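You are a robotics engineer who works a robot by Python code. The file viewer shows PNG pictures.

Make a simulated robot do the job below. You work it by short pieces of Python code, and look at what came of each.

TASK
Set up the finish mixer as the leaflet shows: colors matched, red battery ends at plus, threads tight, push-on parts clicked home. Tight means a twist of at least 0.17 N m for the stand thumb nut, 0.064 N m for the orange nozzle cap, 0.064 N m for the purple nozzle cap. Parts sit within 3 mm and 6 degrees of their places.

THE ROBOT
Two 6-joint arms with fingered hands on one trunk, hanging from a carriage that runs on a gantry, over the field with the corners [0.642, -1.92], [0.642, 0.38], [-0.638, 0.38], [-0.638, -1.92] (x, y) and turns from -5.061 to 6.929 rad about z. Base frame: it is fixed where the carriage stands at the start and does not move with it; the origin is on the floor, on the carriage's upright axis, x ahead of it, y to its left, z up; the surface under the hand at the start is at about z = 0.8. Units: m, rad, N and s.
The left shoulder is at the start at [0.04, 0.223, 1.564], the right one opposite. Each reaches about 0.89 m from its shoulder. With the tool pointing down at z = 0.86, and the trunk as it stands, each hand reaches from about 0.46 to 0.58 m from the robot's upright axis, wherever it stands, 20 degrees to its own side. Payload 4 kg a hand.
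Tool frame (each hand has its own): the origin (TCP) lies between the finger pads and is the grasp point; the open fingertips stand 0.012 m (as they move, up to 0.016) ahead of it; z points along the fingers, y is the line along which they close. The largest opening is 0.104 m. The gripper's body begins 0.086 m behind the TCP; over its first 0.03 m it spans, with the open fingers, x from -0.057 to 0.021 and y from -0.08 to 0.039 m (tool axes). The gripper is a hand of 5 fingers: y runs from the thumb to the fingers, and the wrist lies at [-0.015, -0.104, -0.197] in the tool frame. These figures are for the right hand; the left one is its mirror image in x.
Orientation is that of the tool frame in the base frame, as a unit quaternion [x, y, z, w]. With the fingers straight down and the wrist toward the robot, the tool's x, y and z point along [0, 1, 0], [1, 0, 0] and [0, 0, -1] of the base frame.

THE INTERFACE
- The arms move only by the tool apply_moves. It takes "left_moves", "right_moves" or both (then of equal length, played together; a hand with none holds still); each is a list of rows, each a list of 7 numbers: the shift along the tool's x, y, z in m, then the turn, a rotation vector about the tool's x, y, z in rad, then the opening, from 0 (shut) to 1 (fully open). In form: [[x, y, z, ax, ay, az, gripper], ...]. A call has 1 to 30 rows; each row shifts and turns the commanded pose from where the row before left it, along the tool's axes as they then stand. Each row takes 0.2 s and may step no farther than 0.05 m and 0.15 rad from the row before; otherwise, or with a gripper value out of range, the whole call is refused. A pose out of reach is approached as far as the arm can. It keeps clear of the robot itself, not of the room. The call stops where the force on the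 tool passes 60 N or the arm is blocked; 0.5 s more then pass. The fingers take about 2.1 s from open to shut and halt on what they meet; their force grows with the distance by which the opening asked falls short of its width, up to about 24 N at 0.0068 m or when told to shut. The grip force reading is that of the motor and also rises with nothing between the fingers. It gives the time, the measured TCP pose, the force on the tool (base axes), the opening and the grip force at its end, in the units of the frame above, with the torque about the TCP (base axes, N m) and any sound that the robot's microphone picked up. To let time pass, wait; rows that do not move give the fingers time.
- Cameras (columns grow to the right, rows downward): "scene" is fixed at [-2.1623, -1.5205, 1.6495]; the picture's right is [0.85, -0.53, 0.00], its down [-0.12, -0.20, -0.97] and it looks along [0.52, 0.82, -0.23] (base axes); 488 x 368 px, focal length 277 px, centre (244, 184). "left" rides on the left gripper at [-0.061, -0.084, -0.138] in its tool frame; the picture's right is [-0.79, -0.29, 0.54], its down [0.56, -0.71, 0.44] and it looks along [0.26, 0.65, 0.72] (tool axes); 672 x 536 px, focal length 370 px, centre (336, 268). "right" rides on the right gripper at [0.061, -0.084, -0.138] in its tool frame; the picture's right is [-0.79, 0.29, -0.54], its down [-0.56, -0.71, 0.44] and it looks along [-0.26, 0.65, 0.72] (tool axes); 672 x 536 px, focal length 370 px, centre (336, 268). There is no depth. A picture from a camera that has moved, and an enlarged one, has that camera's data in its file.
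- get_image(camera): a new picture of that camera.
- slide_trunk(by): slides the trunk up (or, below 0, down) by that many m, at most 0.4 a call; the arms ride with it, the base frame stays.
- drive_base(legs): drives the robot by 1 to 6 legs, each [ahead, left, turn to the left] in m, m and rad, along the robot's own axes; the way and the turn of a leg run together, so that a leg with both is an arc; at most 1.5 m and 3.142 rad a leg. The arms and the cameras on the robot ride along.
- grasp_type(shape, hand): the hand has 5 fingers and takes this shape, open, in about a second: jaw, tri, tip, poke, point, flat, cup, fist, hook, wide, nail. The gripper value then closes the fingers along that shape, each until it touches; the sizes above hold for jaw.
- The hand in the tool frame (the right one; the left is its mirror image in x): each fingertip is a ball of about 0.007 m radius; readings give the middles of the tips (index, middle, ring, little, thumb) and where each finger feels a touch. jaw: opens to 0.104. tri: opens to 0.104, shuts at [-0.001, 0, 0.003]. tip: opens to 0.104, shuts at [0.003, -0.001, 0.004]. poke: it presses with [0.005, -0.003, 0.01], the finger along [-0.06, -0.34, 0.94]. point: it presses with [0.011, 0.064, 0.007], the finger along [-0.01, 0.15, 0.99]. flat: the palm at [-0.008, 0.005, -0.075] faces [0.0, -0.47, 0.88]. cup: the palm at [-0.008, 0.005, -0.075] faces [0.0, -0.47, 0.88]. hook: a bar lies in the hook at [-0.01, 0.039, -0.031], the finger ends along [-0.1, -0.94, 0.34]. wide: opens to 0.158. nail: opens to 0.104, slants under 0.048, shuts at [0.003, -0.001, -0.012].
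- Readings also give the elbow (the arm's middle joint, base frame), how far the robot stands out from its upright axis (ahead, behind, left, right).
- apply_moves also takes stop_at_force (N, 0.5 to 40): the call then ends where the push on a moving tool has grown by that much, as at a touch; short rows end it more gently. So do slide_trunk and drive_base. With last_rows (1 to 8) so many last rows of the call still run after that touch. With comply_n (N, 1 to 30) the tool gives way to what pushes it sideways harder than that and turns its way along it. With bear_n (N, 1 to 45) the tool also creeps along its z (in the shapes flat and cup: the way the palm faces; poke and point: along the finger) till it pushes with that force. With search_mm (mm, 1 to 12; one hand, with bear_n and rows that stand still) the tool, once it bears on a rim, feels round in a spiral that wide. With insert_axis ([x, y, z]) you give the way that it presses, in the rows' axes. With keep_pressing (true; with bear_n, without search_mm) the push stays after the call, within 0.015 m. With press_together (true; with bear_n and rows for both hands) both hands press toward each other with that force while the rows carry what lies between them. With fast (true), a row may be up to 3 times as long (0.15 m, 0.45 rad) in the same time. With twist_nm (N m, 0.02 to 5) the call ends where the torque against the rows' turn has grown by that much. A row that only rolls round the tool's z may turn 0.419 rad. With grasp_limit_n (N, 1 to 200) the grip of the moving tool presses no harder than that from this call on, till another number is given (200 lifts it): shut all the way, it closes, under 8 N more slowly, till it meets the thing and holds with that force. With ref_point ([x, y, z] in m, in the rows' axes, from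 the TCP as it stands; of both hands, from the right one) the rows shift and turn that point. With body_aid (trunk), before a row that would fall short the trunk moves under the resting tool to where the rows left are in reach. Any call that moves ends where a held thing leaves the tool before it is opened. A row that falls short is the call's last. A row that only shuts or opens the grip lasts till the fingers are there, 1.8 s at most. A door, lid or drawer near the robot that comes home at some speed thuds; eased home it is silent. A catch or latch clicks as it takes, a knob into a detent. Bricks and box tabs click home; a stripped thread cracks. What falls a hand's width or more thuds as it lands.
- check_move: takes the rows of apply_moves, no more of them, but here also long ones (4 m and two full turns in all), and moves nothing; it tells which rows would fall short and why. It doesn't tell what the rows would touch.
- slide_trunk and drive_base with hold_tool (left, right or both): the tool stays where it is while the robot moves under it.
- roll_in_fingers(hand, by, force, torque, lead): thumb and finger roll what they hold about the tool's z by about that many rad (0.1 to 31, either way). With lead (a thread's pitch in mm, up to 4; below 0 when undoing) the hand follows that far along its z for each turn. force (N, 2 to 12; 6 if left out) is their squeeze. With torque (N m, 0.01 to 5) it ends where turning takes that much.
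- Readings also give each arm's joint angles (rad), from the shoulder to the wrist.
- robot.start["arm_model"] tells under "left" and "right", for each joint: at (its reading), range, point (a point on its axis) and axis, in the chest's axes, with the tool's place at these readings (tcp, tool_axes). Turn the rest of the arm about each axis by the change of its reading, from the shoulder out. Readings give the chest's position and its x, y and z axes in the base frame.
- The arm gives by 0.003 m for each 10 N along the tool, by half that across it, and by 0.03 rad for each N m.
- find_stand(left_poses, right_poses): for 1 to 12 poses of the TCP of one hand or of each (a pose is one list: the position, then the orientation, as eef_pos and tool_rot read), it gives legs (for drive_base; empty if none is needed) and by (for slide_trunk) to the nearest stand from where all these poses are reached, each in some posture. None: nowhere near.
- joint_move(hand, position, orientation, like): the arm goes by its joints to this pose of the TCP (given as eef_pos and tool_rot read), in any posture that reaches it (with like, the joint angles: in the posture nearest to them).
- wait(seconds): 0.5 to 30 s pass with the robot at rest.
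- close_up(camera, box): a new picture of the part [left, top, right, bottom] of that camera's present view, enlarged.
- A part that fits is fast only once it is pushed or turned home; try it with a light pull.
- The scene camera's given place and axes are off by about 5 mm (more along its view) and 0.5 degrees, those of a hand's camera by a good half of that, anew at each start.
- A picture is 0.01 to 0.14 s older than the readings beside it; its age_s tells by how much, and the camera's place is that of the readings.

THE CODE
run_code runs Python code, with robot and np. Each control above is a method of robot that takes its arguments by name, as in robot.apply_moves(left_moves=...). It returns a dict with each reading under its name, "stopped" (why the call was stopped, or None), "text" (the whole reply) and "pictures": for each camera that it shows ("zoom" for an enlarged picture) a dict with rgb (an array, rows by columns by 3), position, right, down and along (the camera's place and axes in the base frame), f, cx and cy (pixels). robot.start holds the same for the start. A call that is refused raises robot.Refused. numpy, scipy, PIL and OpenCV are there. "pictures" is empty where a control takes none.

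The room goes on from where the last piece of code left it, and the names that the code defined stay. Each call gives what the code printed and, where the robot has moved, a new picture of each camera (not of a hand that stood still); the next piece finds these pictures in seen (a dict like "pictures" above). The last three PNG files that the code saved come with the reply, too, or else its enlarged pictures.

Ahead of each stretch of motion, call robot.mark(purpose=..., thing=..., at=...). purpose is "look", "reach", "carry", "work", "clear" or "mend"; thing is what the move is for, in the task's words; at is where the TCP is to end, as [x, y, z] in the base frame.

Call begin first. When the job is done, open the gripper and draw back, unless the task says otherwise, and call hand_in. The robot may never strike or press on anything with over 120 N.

Request:
begin()

```text
The code runs in /workdir/runs/start0.
t: 0.0
left_eef_pos: [0.5139, 0.3513, 1.1179]
left_tool_rot: [0.707, 0.707, 0.001, 0.0]
left_ft_force: [1.1, 0.3, 0.0]
left_wrist_torque: [-0.02, -0.01, -0.01]
left_finger_gap: 0.1037
left_grip_force: 0.1
left_shape: jaw
left_fingertips: [[-0.0115, 0.0583, 0.003], [0.0101, 0.0595, 0.0036], [0.0309, 0.0594, 0.0003], [0.0539, 0.0556, -0.018], [0.0004, -0.0592, 0.0016]]
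left_joint angles: [0.106, 0.274, 0.0, 1.808, 0.246, -1.262, 0.066]
left_elbow: [0.1056, 0.3187, 1.2364]
right_eef_pos: [0.6053, -0.1561, 1.0008]
right_tool_rot: [0.706, 0.708, 0.001, 0.0]
right_ft_force: [-0.3, 0.0, -0.3]
right_wrist_torque: [0.01, -0.01, 0.03]
right_finger_gap: 0.1034
right_grip_force: 0.0
right_shape: jaw
right_fingertips: [[0.0107, 0.0582, 0.0026], [-0.0098, 0.0582, 0.0036], [-0.0306, 0.0589, -0.0005], [-0.0543, 0.0549, -0.018], [0.0004, -0.0591, 0.002]]
right_joint angles: [0.382, -0.218, 0.0, 1.042, -0.297, -0.794, 0.154]
right_elbow: [0.1915, -0.1484, 1.2634]
trunk travel left (down, up): [-0.737, 0.063]
robot x, y, heading: [-0.0001, 0.0007, 0.001]
stands out: [0.681, 0.094, 0.414, 0.289]
chest position: [-0.0007, -0.0, 1.5647]
chest axes: [[1.0, 0.0, 0.0], [0.0, 1.0, 0.0], [0.0, 0.0, 1.0]]
at 0 s; pictures: scene, right, left
```

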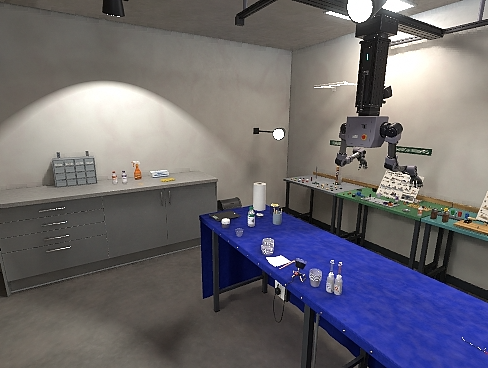

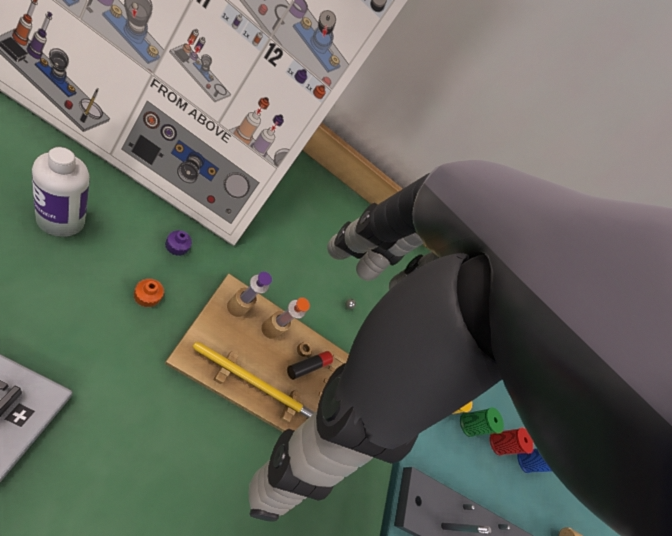

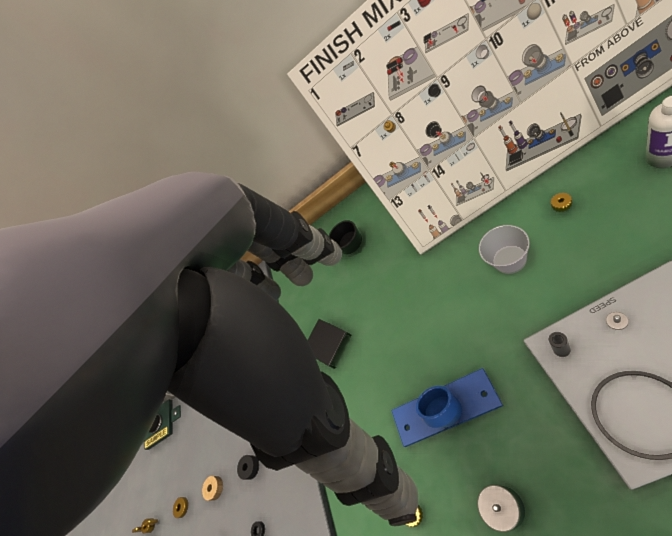

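```python
import os, json
from PIL import Image
print(os.getcwd(), os.listdir('.'))
print(robot.start.keys())
for k,v in robot.start['pictures'].items():
    print(k,{a:b for a,b in v.items() if a!='rgb'})
print(robot.start['arm_model'])
r=robot.close_up(camera='scene',box=[320,110,488,236])
r=robot.close_up(camera='left',box=[280,0,672,270])
r=robot.close_up(camera='right',box=[0,0,400,260])
```

```text
/workdir/runs/start0 ['now.json', '.link', '.new', '.mark', '.shown', 'printed.txt', 'pics']
dict_keys(['stopped', 'text', 't', 'left_eef_pos', 'left_tool_rot', 'left_ft_force', 'left_wrist_torque', 'left_finger_gap', 'left_grip_force', 'left_shape', 'left_fingertips', 'left_joint angles', 'left_elbow', 'right_eef_pos', 'right_tool_rot', 'right_ft_force', 'right_wrist_torque', 'right_finger_gap', 'right_grip_force', 'right_shape', 'right_fingertips', 'right_joint angles', 'right_elbow', 'trunk travel left (down, up)', 'robot x, y, heading', 'stands out', 'chest position', 'chest axes', 'pictures', 'arm_model'])
scene {'position': array([-2.1623, -1.5205,  1.6495]), 'right': array([ 0.8464, -0.5326,  0.    ]), 'down': array([-0.1237, -0.1966, -0.9726]), 'along': array([ 0.518 ,  0.8232, -0.2323]), 'f': 277.1, 'cx': 244.0, 'cy': 184.0, 'age_s': 0.038}
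right {'position': array([ 0.5213, -0.0944,  1.1382]), 'right': array([ 0.2891, -0.7879,  0.5439]), 'down': array([-0.705 , -0.5595, -0.4358]), 'along': array([ 0.6477, -0.2574, -0.7171]), 'f': 370.4, 'cx': 336.0, 'cy': 268.0, 'age_s': 0.024}
left {'position': array([0.4295, 0.2907, 1.2525]), 'right': array([-0.2873, -0.7902, -0.5414]), 'down': array([-0.7062,  0.5566, -0.4377]), 'along': array([ 0.6472,  0.2566, -0.7178]), 'f': 370.4, 'cx': 336.0, 'cy': 268.0, 'age_s': 0.041}
{'left': {'at': [0.10577, 0.27332, 0.0, 1.80903, 0.24557, -1.26117, 0.06702], 'range': [[-1.15192, 2.96706], [-0.40143, 2.56563], [0.0, 0.0], [0.03491, 2.51327], [-2.86234, 2.86234], [-2.00713, 2.00713], [-3.00197, 3.00197]], 'point': [[0.04, 0.1524, 0.0], [0.04, 0.223, 0.0], [0.0505, 0.2509, -0.0988], [0.1051, 0.3159, -0.3263], [0.2083, 0.3175, -0.3212], [0.4096, 0.3666, -0.2497], [0.4427, 0.3666, -0.2936]], 'axis': [[0.0, -1.0, 0.0], [0.9944, 0.0, 0.1057], [0.0, 0.0, 0.0], [0.0285, -0.9629, -0.2685], [-0.9423, 0.0637, -0.3286], [-0.0534, -0.9978, -0.0403], [-0.6018, -0.0001, 0.7987]], 'slides': [False, False, False, False, False, False, False], 'tcp': [0.514, 0.3516, -0.4469], 'tool_axes': [[-0.0001, 1.0, 0.0], [1.0, 0.0001, 0.0], [0.0, 0.0, -1.0]]}, 'right': {'at': [0.38205, -0.21764, 0.0, 1.04109, -0.29618, -0.79378, 0.15341], 'range': [[-1.15192, 2.96706], [-0.40143, 2.56563], [0.0, 0.0], [0.03491, 2.51327], [-2.86234, 2.86234], [-2.00713, 2.00713], [-3.00197, 3.00197]], 'point': [[0.04, -0.1523, 0.0], [0.04, -0.223, 0.0], [0.0776, -0.2007, -0.0935], [0.1934, -0.1487, -0.3005], [0.286, -0.1323, -0.3433], [0.5005, -0.1712, -0.3661], [0.5336, -0.1712, -0.41]], 'axis': [[0.0, -1.0, 0.0], [-0.9279, 0.0, -0.3729], [0.0, 0.0, 0.0], [0.0805, -0.9764, -0.2004], [0.9847, 0.1091, -0.1359], [0.1221, -0.9883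, 0.0916], [0.6017, 0.0003, -0.7987]], 'slides': [False, False, False, False, False, False, False], 'tcp': [0.6049, -0.1561, -0.5633], 'tool_axes': [[-0.0001, 1.0, 0.0003], [1.0, 0.0001, -0.0001], [-0.0001, 0.0003, -1.0]]}}
at 0 s; pictures: 002_zoom.png, 003_zoom.png, 004_zoom.png
```

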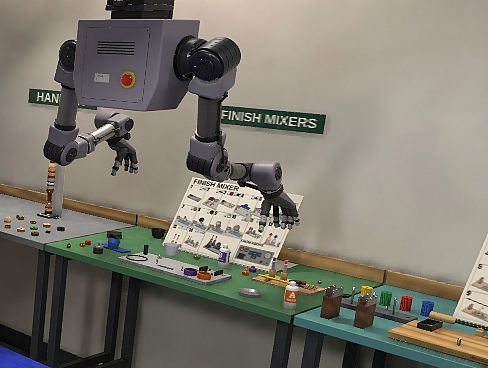

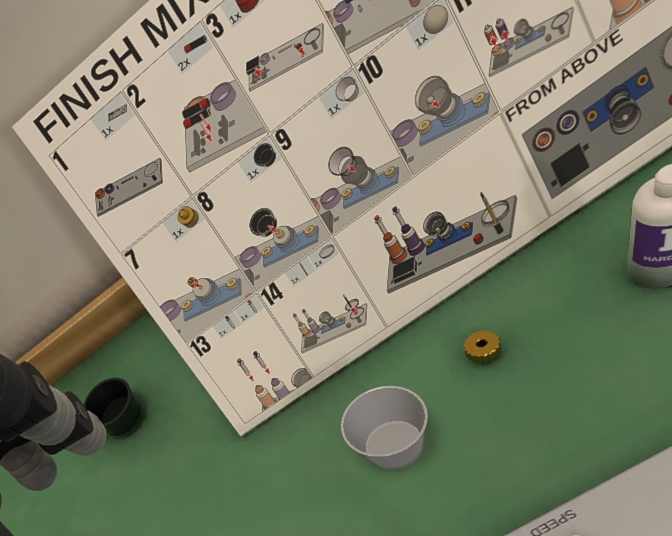

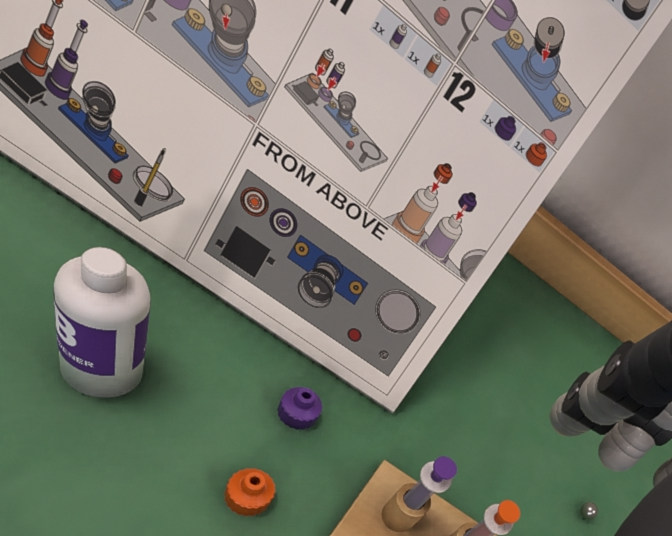

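```python
import cv2
from scipy.spatial.transform import Rotation as Rot
np.set_printoptions(precision=4,suppress=True,linewidth=160)
def ray(p,u,v):
    d=p['along']+p['right']*(u-p['cx'])/p['f']+p['down']*(v-p['cy'])/p['f']
    return d/np.linalg.norm(d)
def onz(p,u,v,z):
    d=ray(p,u,v); return p['position']+d*(z-p['position'][2])/d[2]
def proj(p,X):
    X=np.asarray(X,float)-p['position']
    w=X@p['along']
    return np.stack([p['cx']+p['f']*(X@p['right'])/w,p['cy']+p['f']*(X@p['down'])/w],-1)
def tri(obs):
    A=np.zeros((3,3));b=np.zeros(3)
    for p,u,v in obs:
        d=ray(p,u,v);M=np.eye(3)-np.outer(d,d);A+=M;b+=M@p['position']
    X=np.linalg.solve(A,b)
    return X,[float(np.linalg.norm(np.cross(X-p['position'],ray(p,u,v)))) for p,u,v in obs]
def zoom(cam,box):
    return robot.close_up(camera=cam,box=[int(round(b)) for b in box])['pictures']['zoom']
def save(img,name):
    Image.fromarray(np.ascontiguousarray(img)).save(name)
z=zoom('scene',[345,165,435,233])
print({a:b for a,b in z.items() if a!='rgb'}, z['rgb'].shape)
save(cv2.resize(z['rgb'],None,fx=2,fy=2,interpolation=cv2.INTER_CUBIC),'a.png')
z=zoom('scene',[385,175,450,224])
save(cv2.resize(z['rgb'],None,fx=2,fy=2,interpolation=cv2.INTER_CUBIC),'b.png')
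z=zoom('scene',[335,165,400,214])
save(cv2.resize(z['rgb'],None,fx=2,fy=2,interpolation=cv2.INTER_CUBIC),'c.png')
```

```text
{'position': array([-2.1623, -1.5205,  1.6495]), 'right': array([ 0.8464, -0.5326,  0.    ]), 'down': array([-0.1237, -0.1966, -0.9726]), 'along': array([ 0.518 ,  0.8232, -0.2323]), 'f': 1499.8, 'cx': -546.1, 'cy': 102.8, 'age_s': 0.038} (368, 488, 3)
at 0 s; pictures: a.png, b.png, c.png
```

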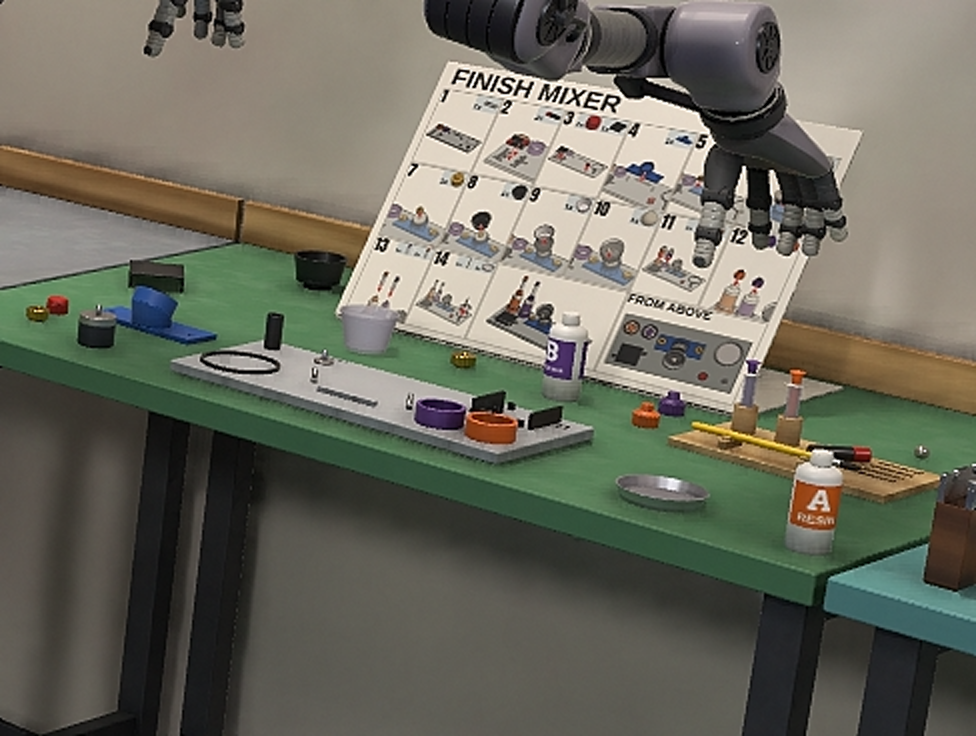

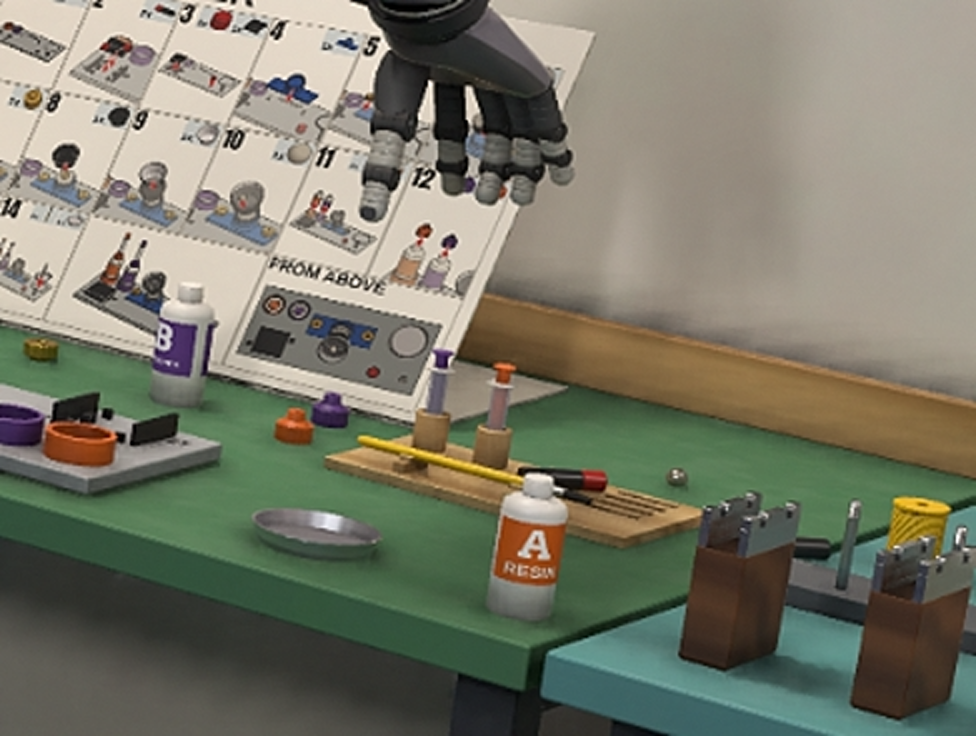

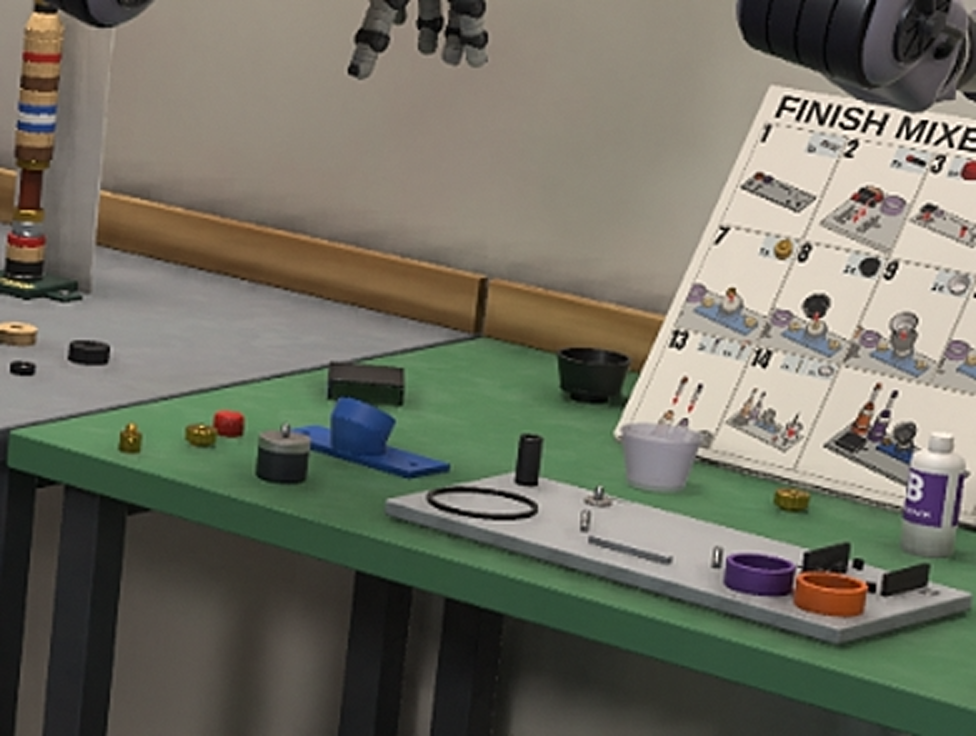

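```python
def mosaic(cam,n=4,box=None):
    W,H=(488,368) if cam=='scene' else (672,536)
    tw,th=W//n,H//n
    tiles=[]
    for j in range(n):
        for i in range(n):
            if box is not None:
                if (i+1)*tw<box[0] or i*tw>box[2] or (j+1)*th<box[1] or j*th>box[3]: continue
            z=zoom(cam,[i*tw,j*th,(i+1)*tw,(j+1)*th]); tiles.append((i,j,z))
    out=np.zeros((H*n,W*n,3),np.uint8)
    for i,j,z in tiles:
        out[j*H:(j+1)*H,i*W:(i+1)*W]=z['rgb']
    i,j,z=tiles[0]
    p=dict(z);p['rgb']=out;p['cx']=z['cx']+i*W;p['cy']=z['cy']+j*H
    return p
L0=mosaic('left');R0=mosaic('right')
print({a:b for a,b in L0.items() if a!='rgb'})
S0=robot.start['pictures']['scene']
Ls=robot.start['pictures']['left'];Rs=robot.start['pictures']['right']
SZ=zoom('scene',[345,165,435,233])
# purple ring in FROM ABOVE, etc.
def zl(u,v): return (280+u*392/672,v*392/672-21)
save(L0['rgb'][0:1100,1100:2688],'a.png')
save(R0['rgb'][0:1100,0:1700],'b.png')
```

```text
{'position': array([0.4295, 0.2907, 1.2525]), 'right': array([-0.2873, -0.7902, -0.5414]), 'down': array([-0.7062,  0.5566, -0.4377]), 'along': array([ 0.6472,  0.2566, -0.7178]), 'f': 1481.6, 'cx': 1344.0, 'cy': 1072.0, 'age_s': 0.041}
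at 0 s; pictures: a.png, b.png
```

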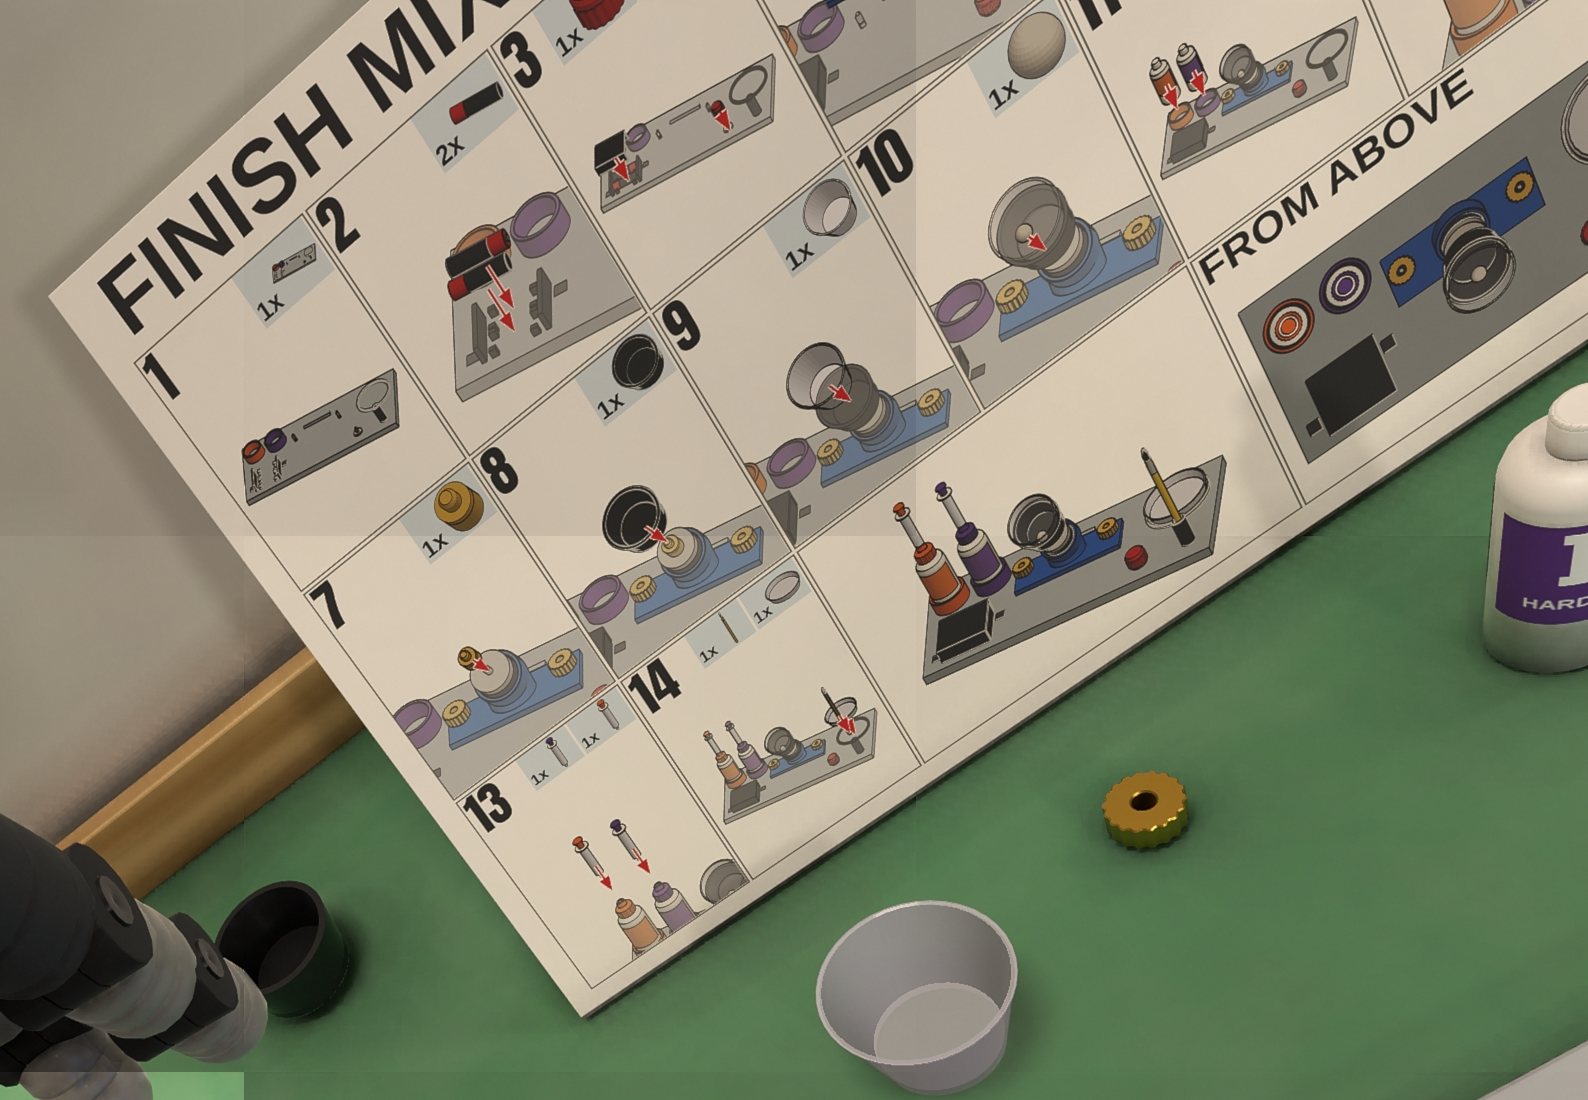

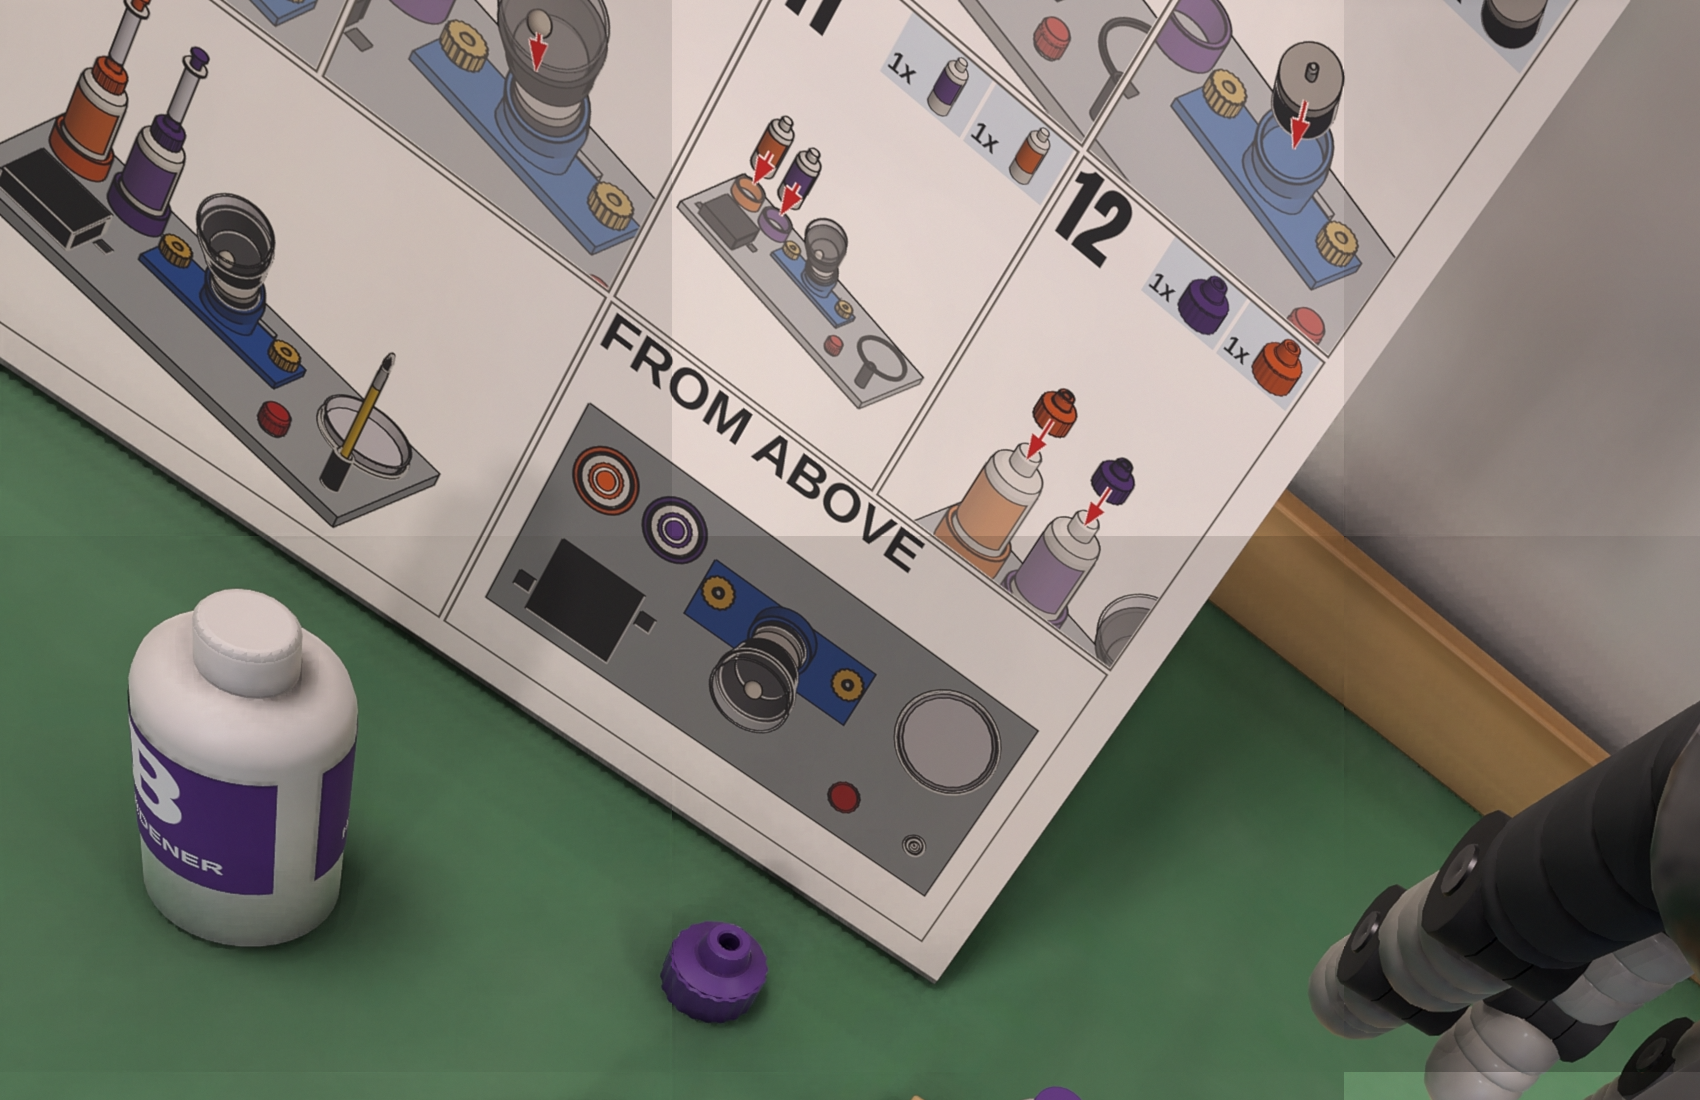

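```python
import time
save(L0['rgb'][1100:2144,1100:2688],'a.png')
save(R0['rgb'][900:2144,0:1700],'b.png')
X,e=tri([(L0,1100+1288,325),(R0,604,480)]);print(X,e)
X,e=tri([(L0,1100+1519,186),(R0,847,684)]);print(X,e)
X,e=tri([(L0,1100+1135,555),(R0,273,415)]);print(X,e)
X,e=tri([(L0,1100+1302,505),(R0,443,618)]);print(X,e)
X,e=tri([(L0,1100+1188,265),(R0,608,295)]);print(X,e)
X,e=tri([(L0,1100+1357,18),(R0,922,379)]);print(X,e)
```

```text
[0.7905 0.0293 0.8576] [0.0008259283610204895, 0.0008259283610203833]
[ 0.7882 -0.0385  0.8518] [0.0009476885508112885, 0.000947688550811447]
[0.7734 0.0941 0.829 ] [0.0009217516796307133, 0.0009217516796309344]
[0.7655 0.0456 0.812 ] [0.0009290781345810079, 0.000929078134580841]
[0.8076 0.0463 0.8875] [0.0015892127013426322, 0.001589212701342488]
[ 0.8223 -0.0172  0.912 ] [0.0011984837376066303, 0.0011984837376068597]
at 0 s; pictures: a.png, b.png
```

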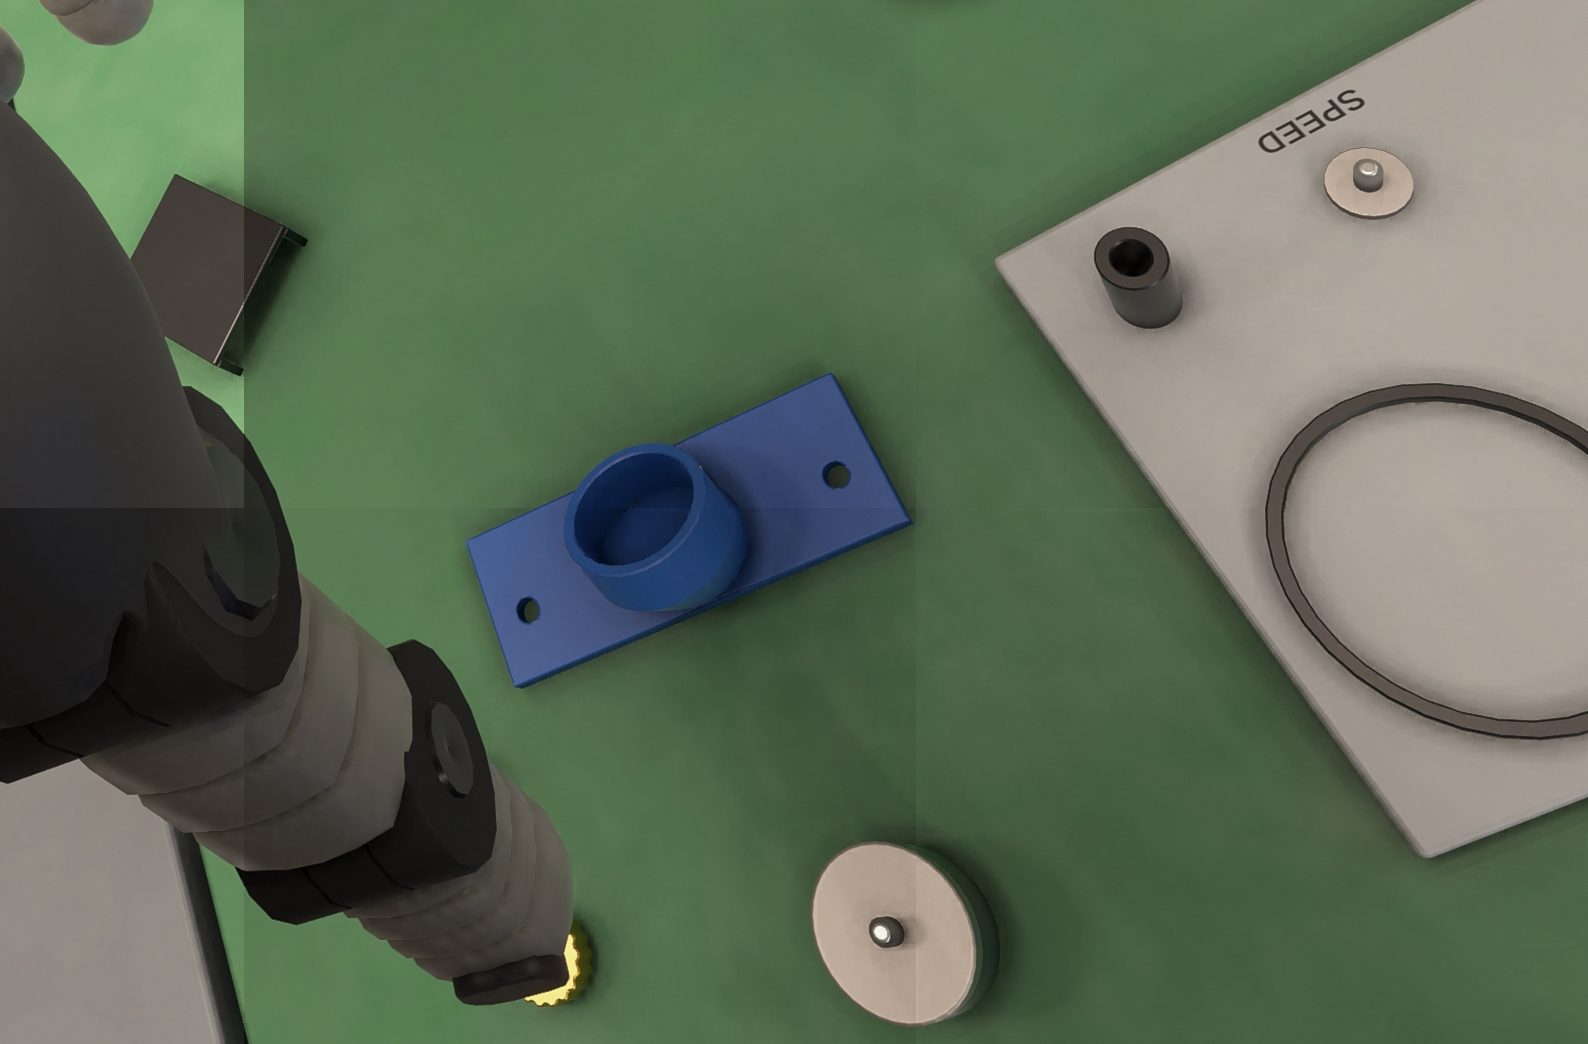

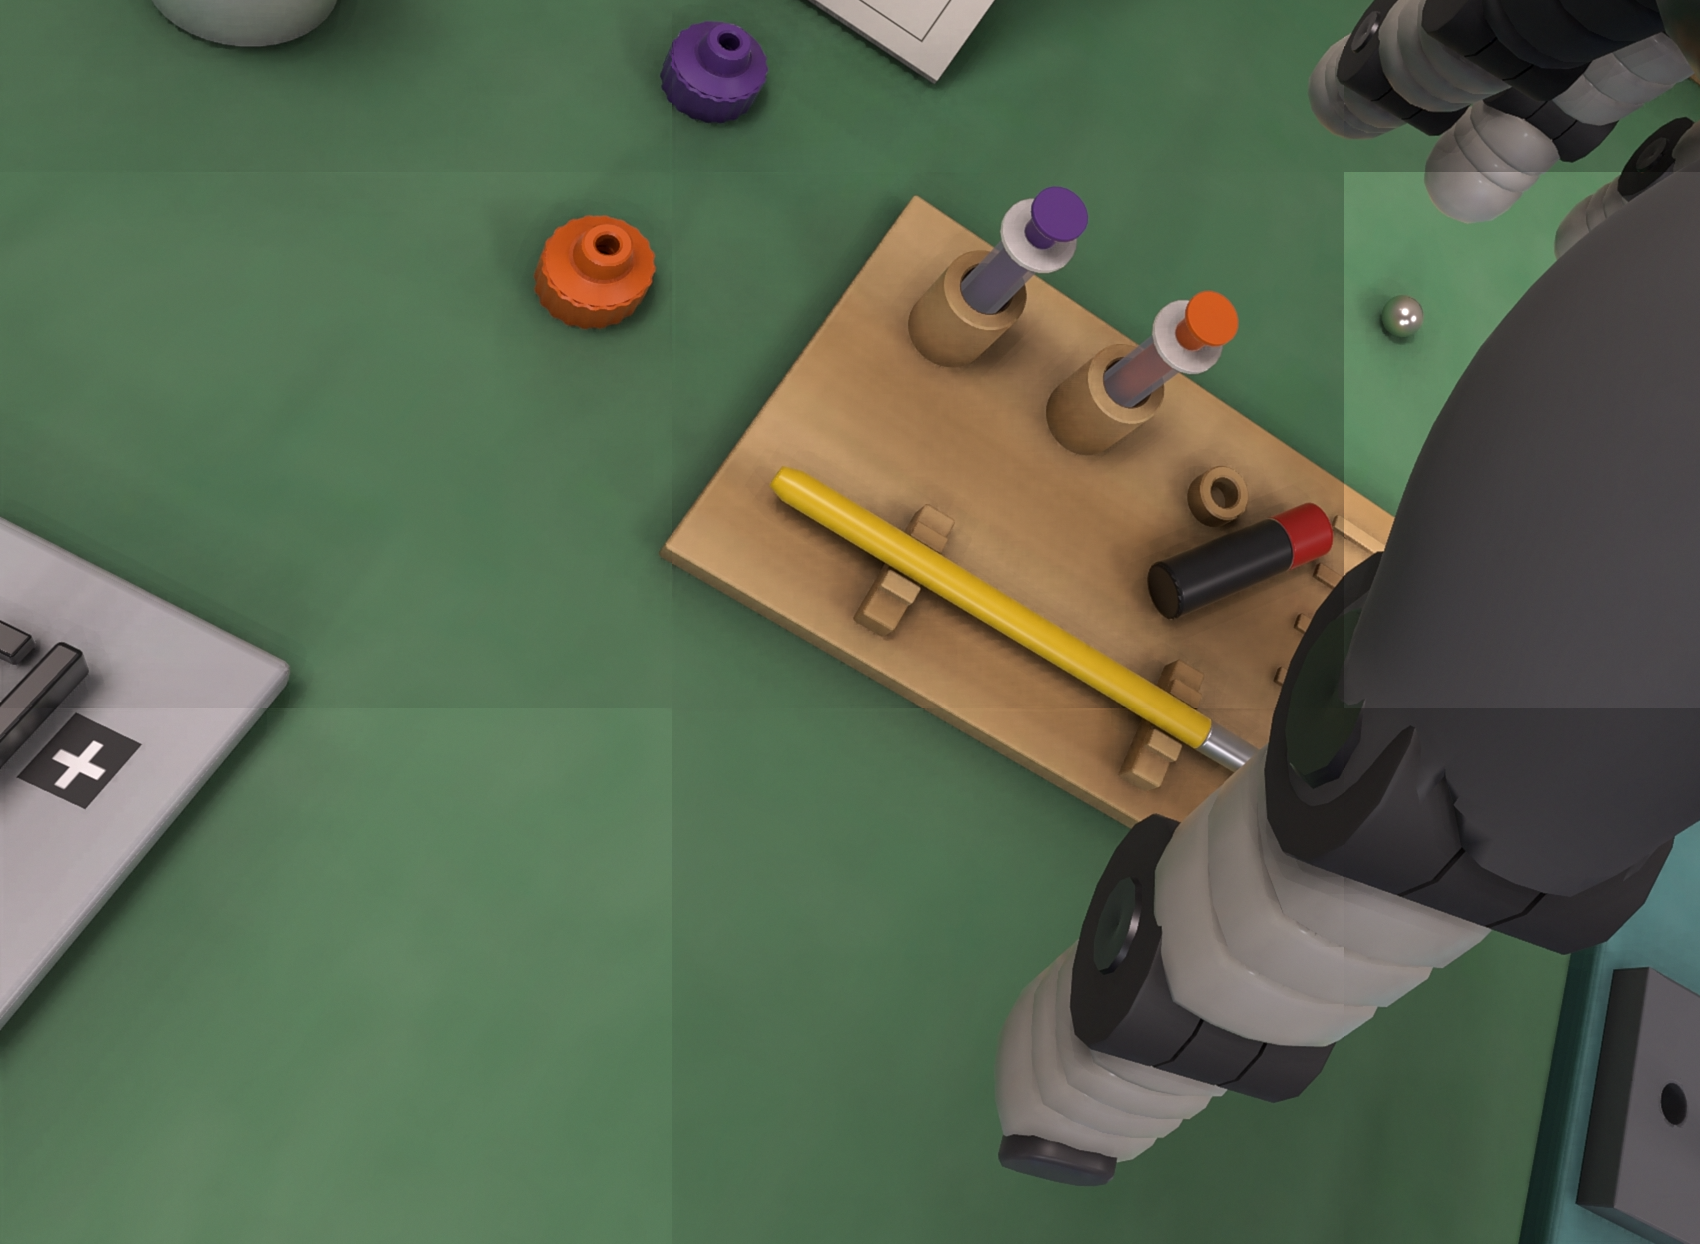

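```python
def ortho(p,O,ex,ey,w,h,res):
    # image: columns along ex, rows along ey from origin O
    u,v=np.meshgrid(np.arange(int(w/res))*res,np.arange(int(h/res))*res)
    X=np.asarray(O)+u[...,None]*np.asarray(ex)+v[...,None]*np.asarray(ey)
    q=proj(p,X).astype(np.float32)-0.5
    return cv2.remap(p['rgb'],q[...,0],q[...,1],cv2.INTER_CUBIC)
P=np.array([[0.7905,0.0293,0.8576],[0.7882,-0.0385,0.8518],[0.7734,0.0941,0.829],[0.7655,0.0456,0.812],[0.8076,0.0463,0.8875],[0.8223,-0.0172,0.912]])
c=P.mean(0);n=np.linalg.svd(P-c)[2][2];n*=np.sign(n[2]);print(c,n)
ex=np.cross([0,0,1],n);ex/=np.linalg.norm(ex);ex*=-np.sign(ex[1]);ey=np.cross(ex,n);ey*=-np.sign(ey[2]);print(ex,ey)
LEAF=(c,n,ex,ey)
Lm=mosaic('left',6,box=[280,0,671,260])
O=c-ex*0.27-ey*0.22
save(ortho(Lm,O,ex,ey,0.3,0.29,0.0002),'a.png')
z=zoom('scene',[420,195,470,233])
save(cv2.resize(z['rgb'],None,fx=2,fy=2,interpolation=cv2.INTER_CUBIC),'b.png')
O=c-ex*0.1-ey*0.17
save(ortho(R0,O,ex,ey,0.25,0.24,0.0002),'c.png')
```

```text
[0.7912 0.0266 0.8583] [-0.8711 -0.0123  0.4909]
[ 0.0141 -0.9999  0.    ] [-0.4909 -0.0069 -0.8712]
at 0 s; pictures: a.png, b.png, c.png
```

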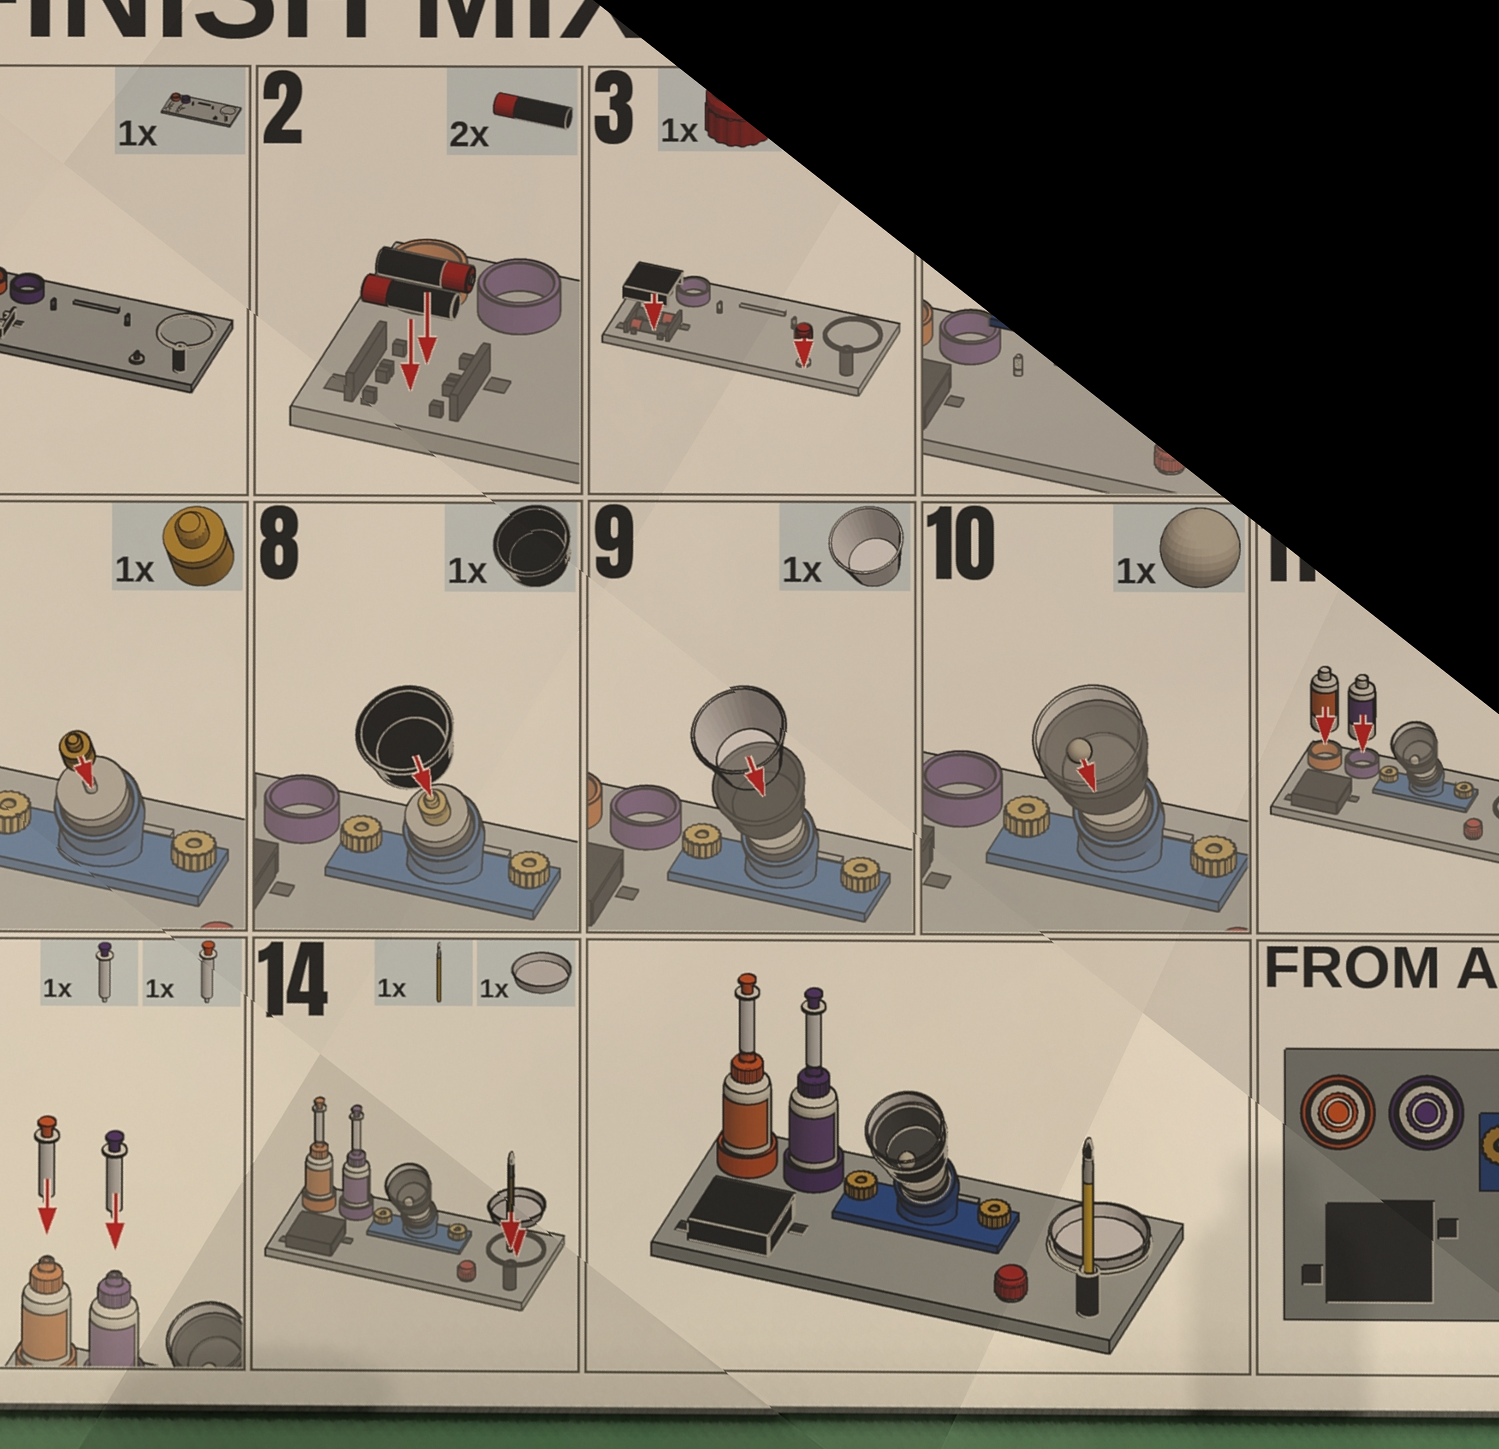

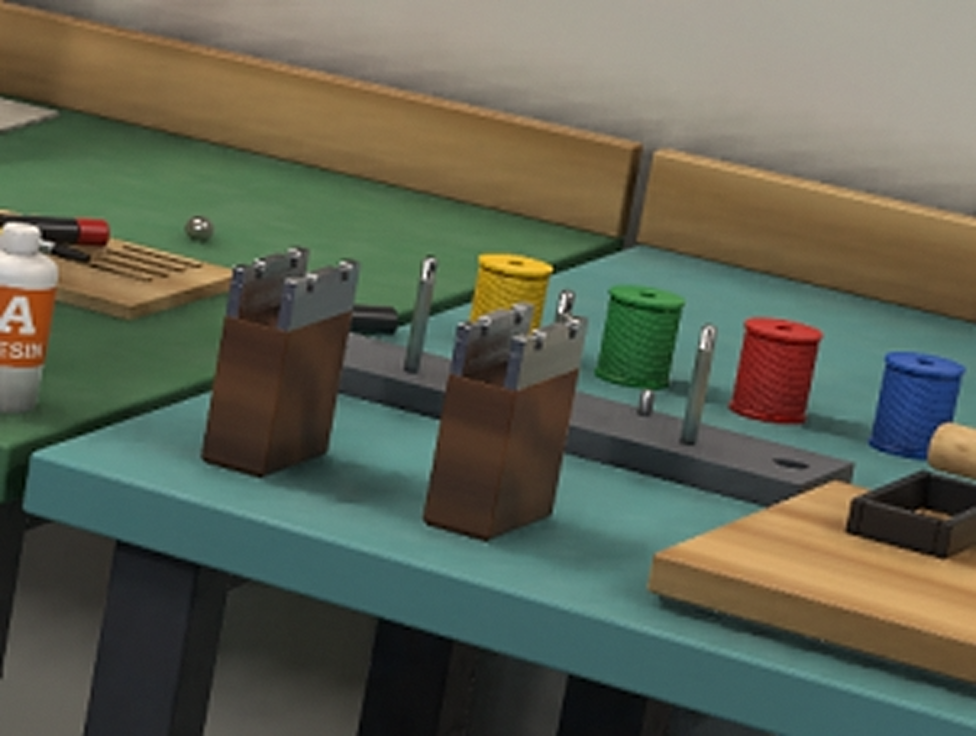

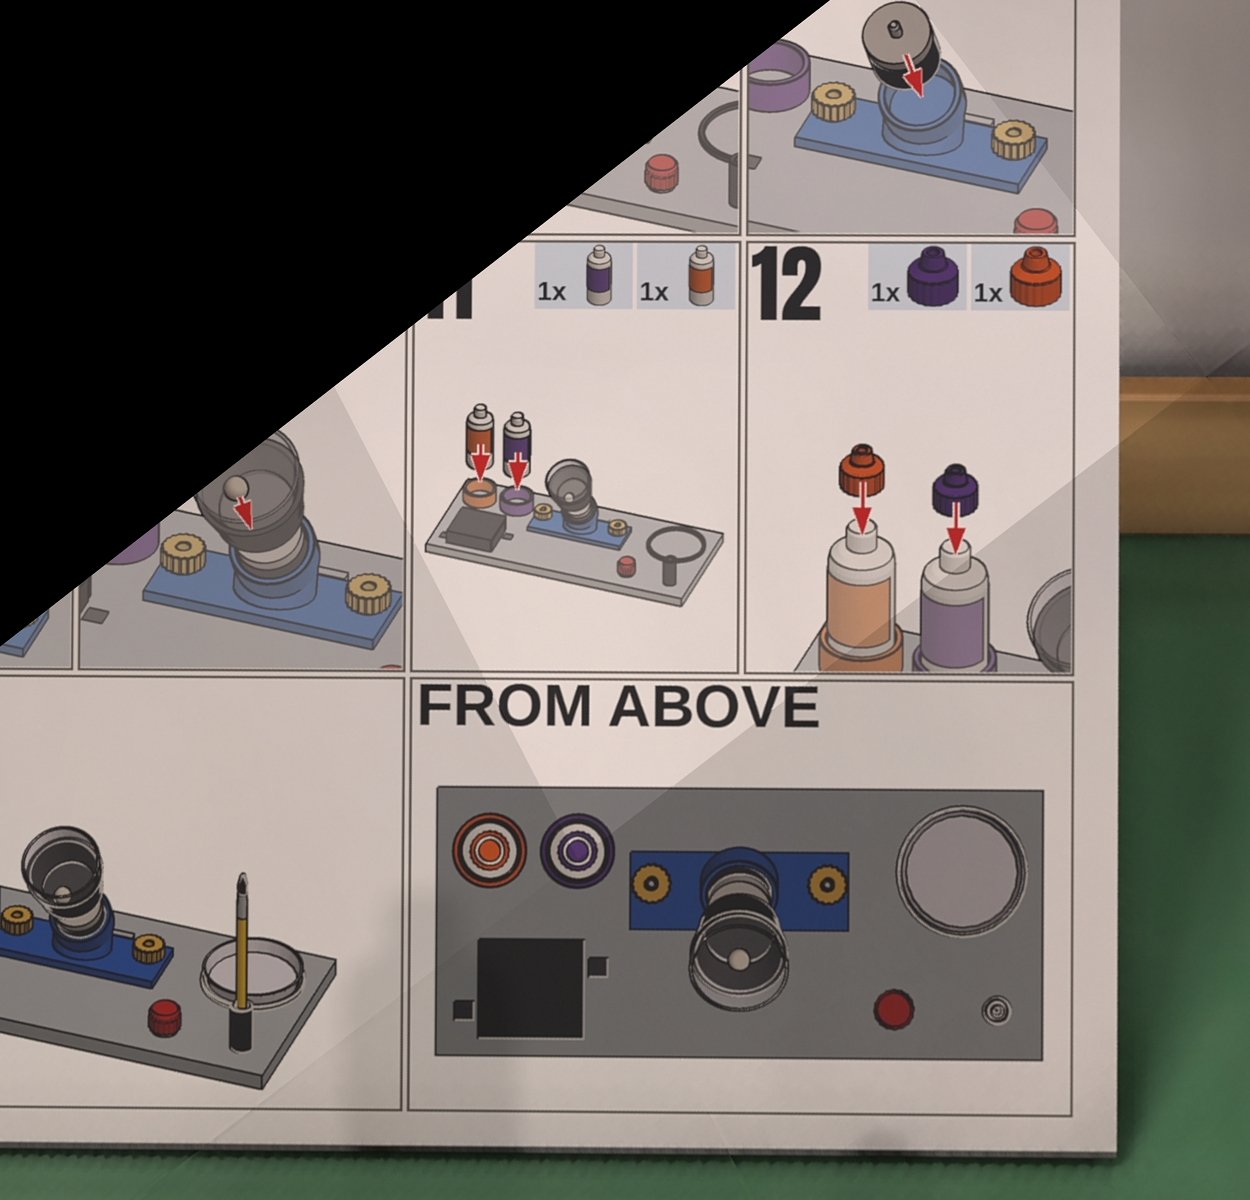

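```python
def top(p,x0,x1,y0,y1,z,res,grid=0.05):
    # view: up = +x, left=+y
    im=ortho(p,[x1,y1,z],[0,-1,0],[-1,0,0],y1-y0,x1-x0,res).copy()
    if grid:
        for x in np.arange(np.ceil(x0/grid-1e-6)*grid,x1,grid):
            r=int(round((x1-x)/res));cv2.line(im,(0,r),(12,r),(255,255,0),1);cv2.putText(im,'%.3f'%x,(14,r+4),0,0.4,(255,255,0),1)
            for y in np.arange(np.ceil(y0/grid-1e-6)*grid,y1,grid):
                cv2.drawMarker(im,(int(round((y1-y)/res)),r),(255,255,0),cv2.MARKER_CROSS,7,1)
        for y in np.arange(np.ceil(y0/grid-1e-6)*grid,y1,grid):
            cc=int(round((y1-y)/res));cv2.putText(im,'%.3f'%y,(cc-20,12),0,0.4,(255,255,0),1)
    return im
save(top(L0,0.4,0.95,-0.1,0.6,0.8,0.0005),'a.png')
save(top(R0,0.4,0.95,-0.55,0.15,0.8,0.0005),'b.png')
S6=mosaic('scene',8,box=[310,140,480,240])
save(top(S6,0.35,1.0,-0.55,0.6,0.8,0.0008),'c.png')
```

```text
at 0 s; pictures: a.png, b.png, c.png
```

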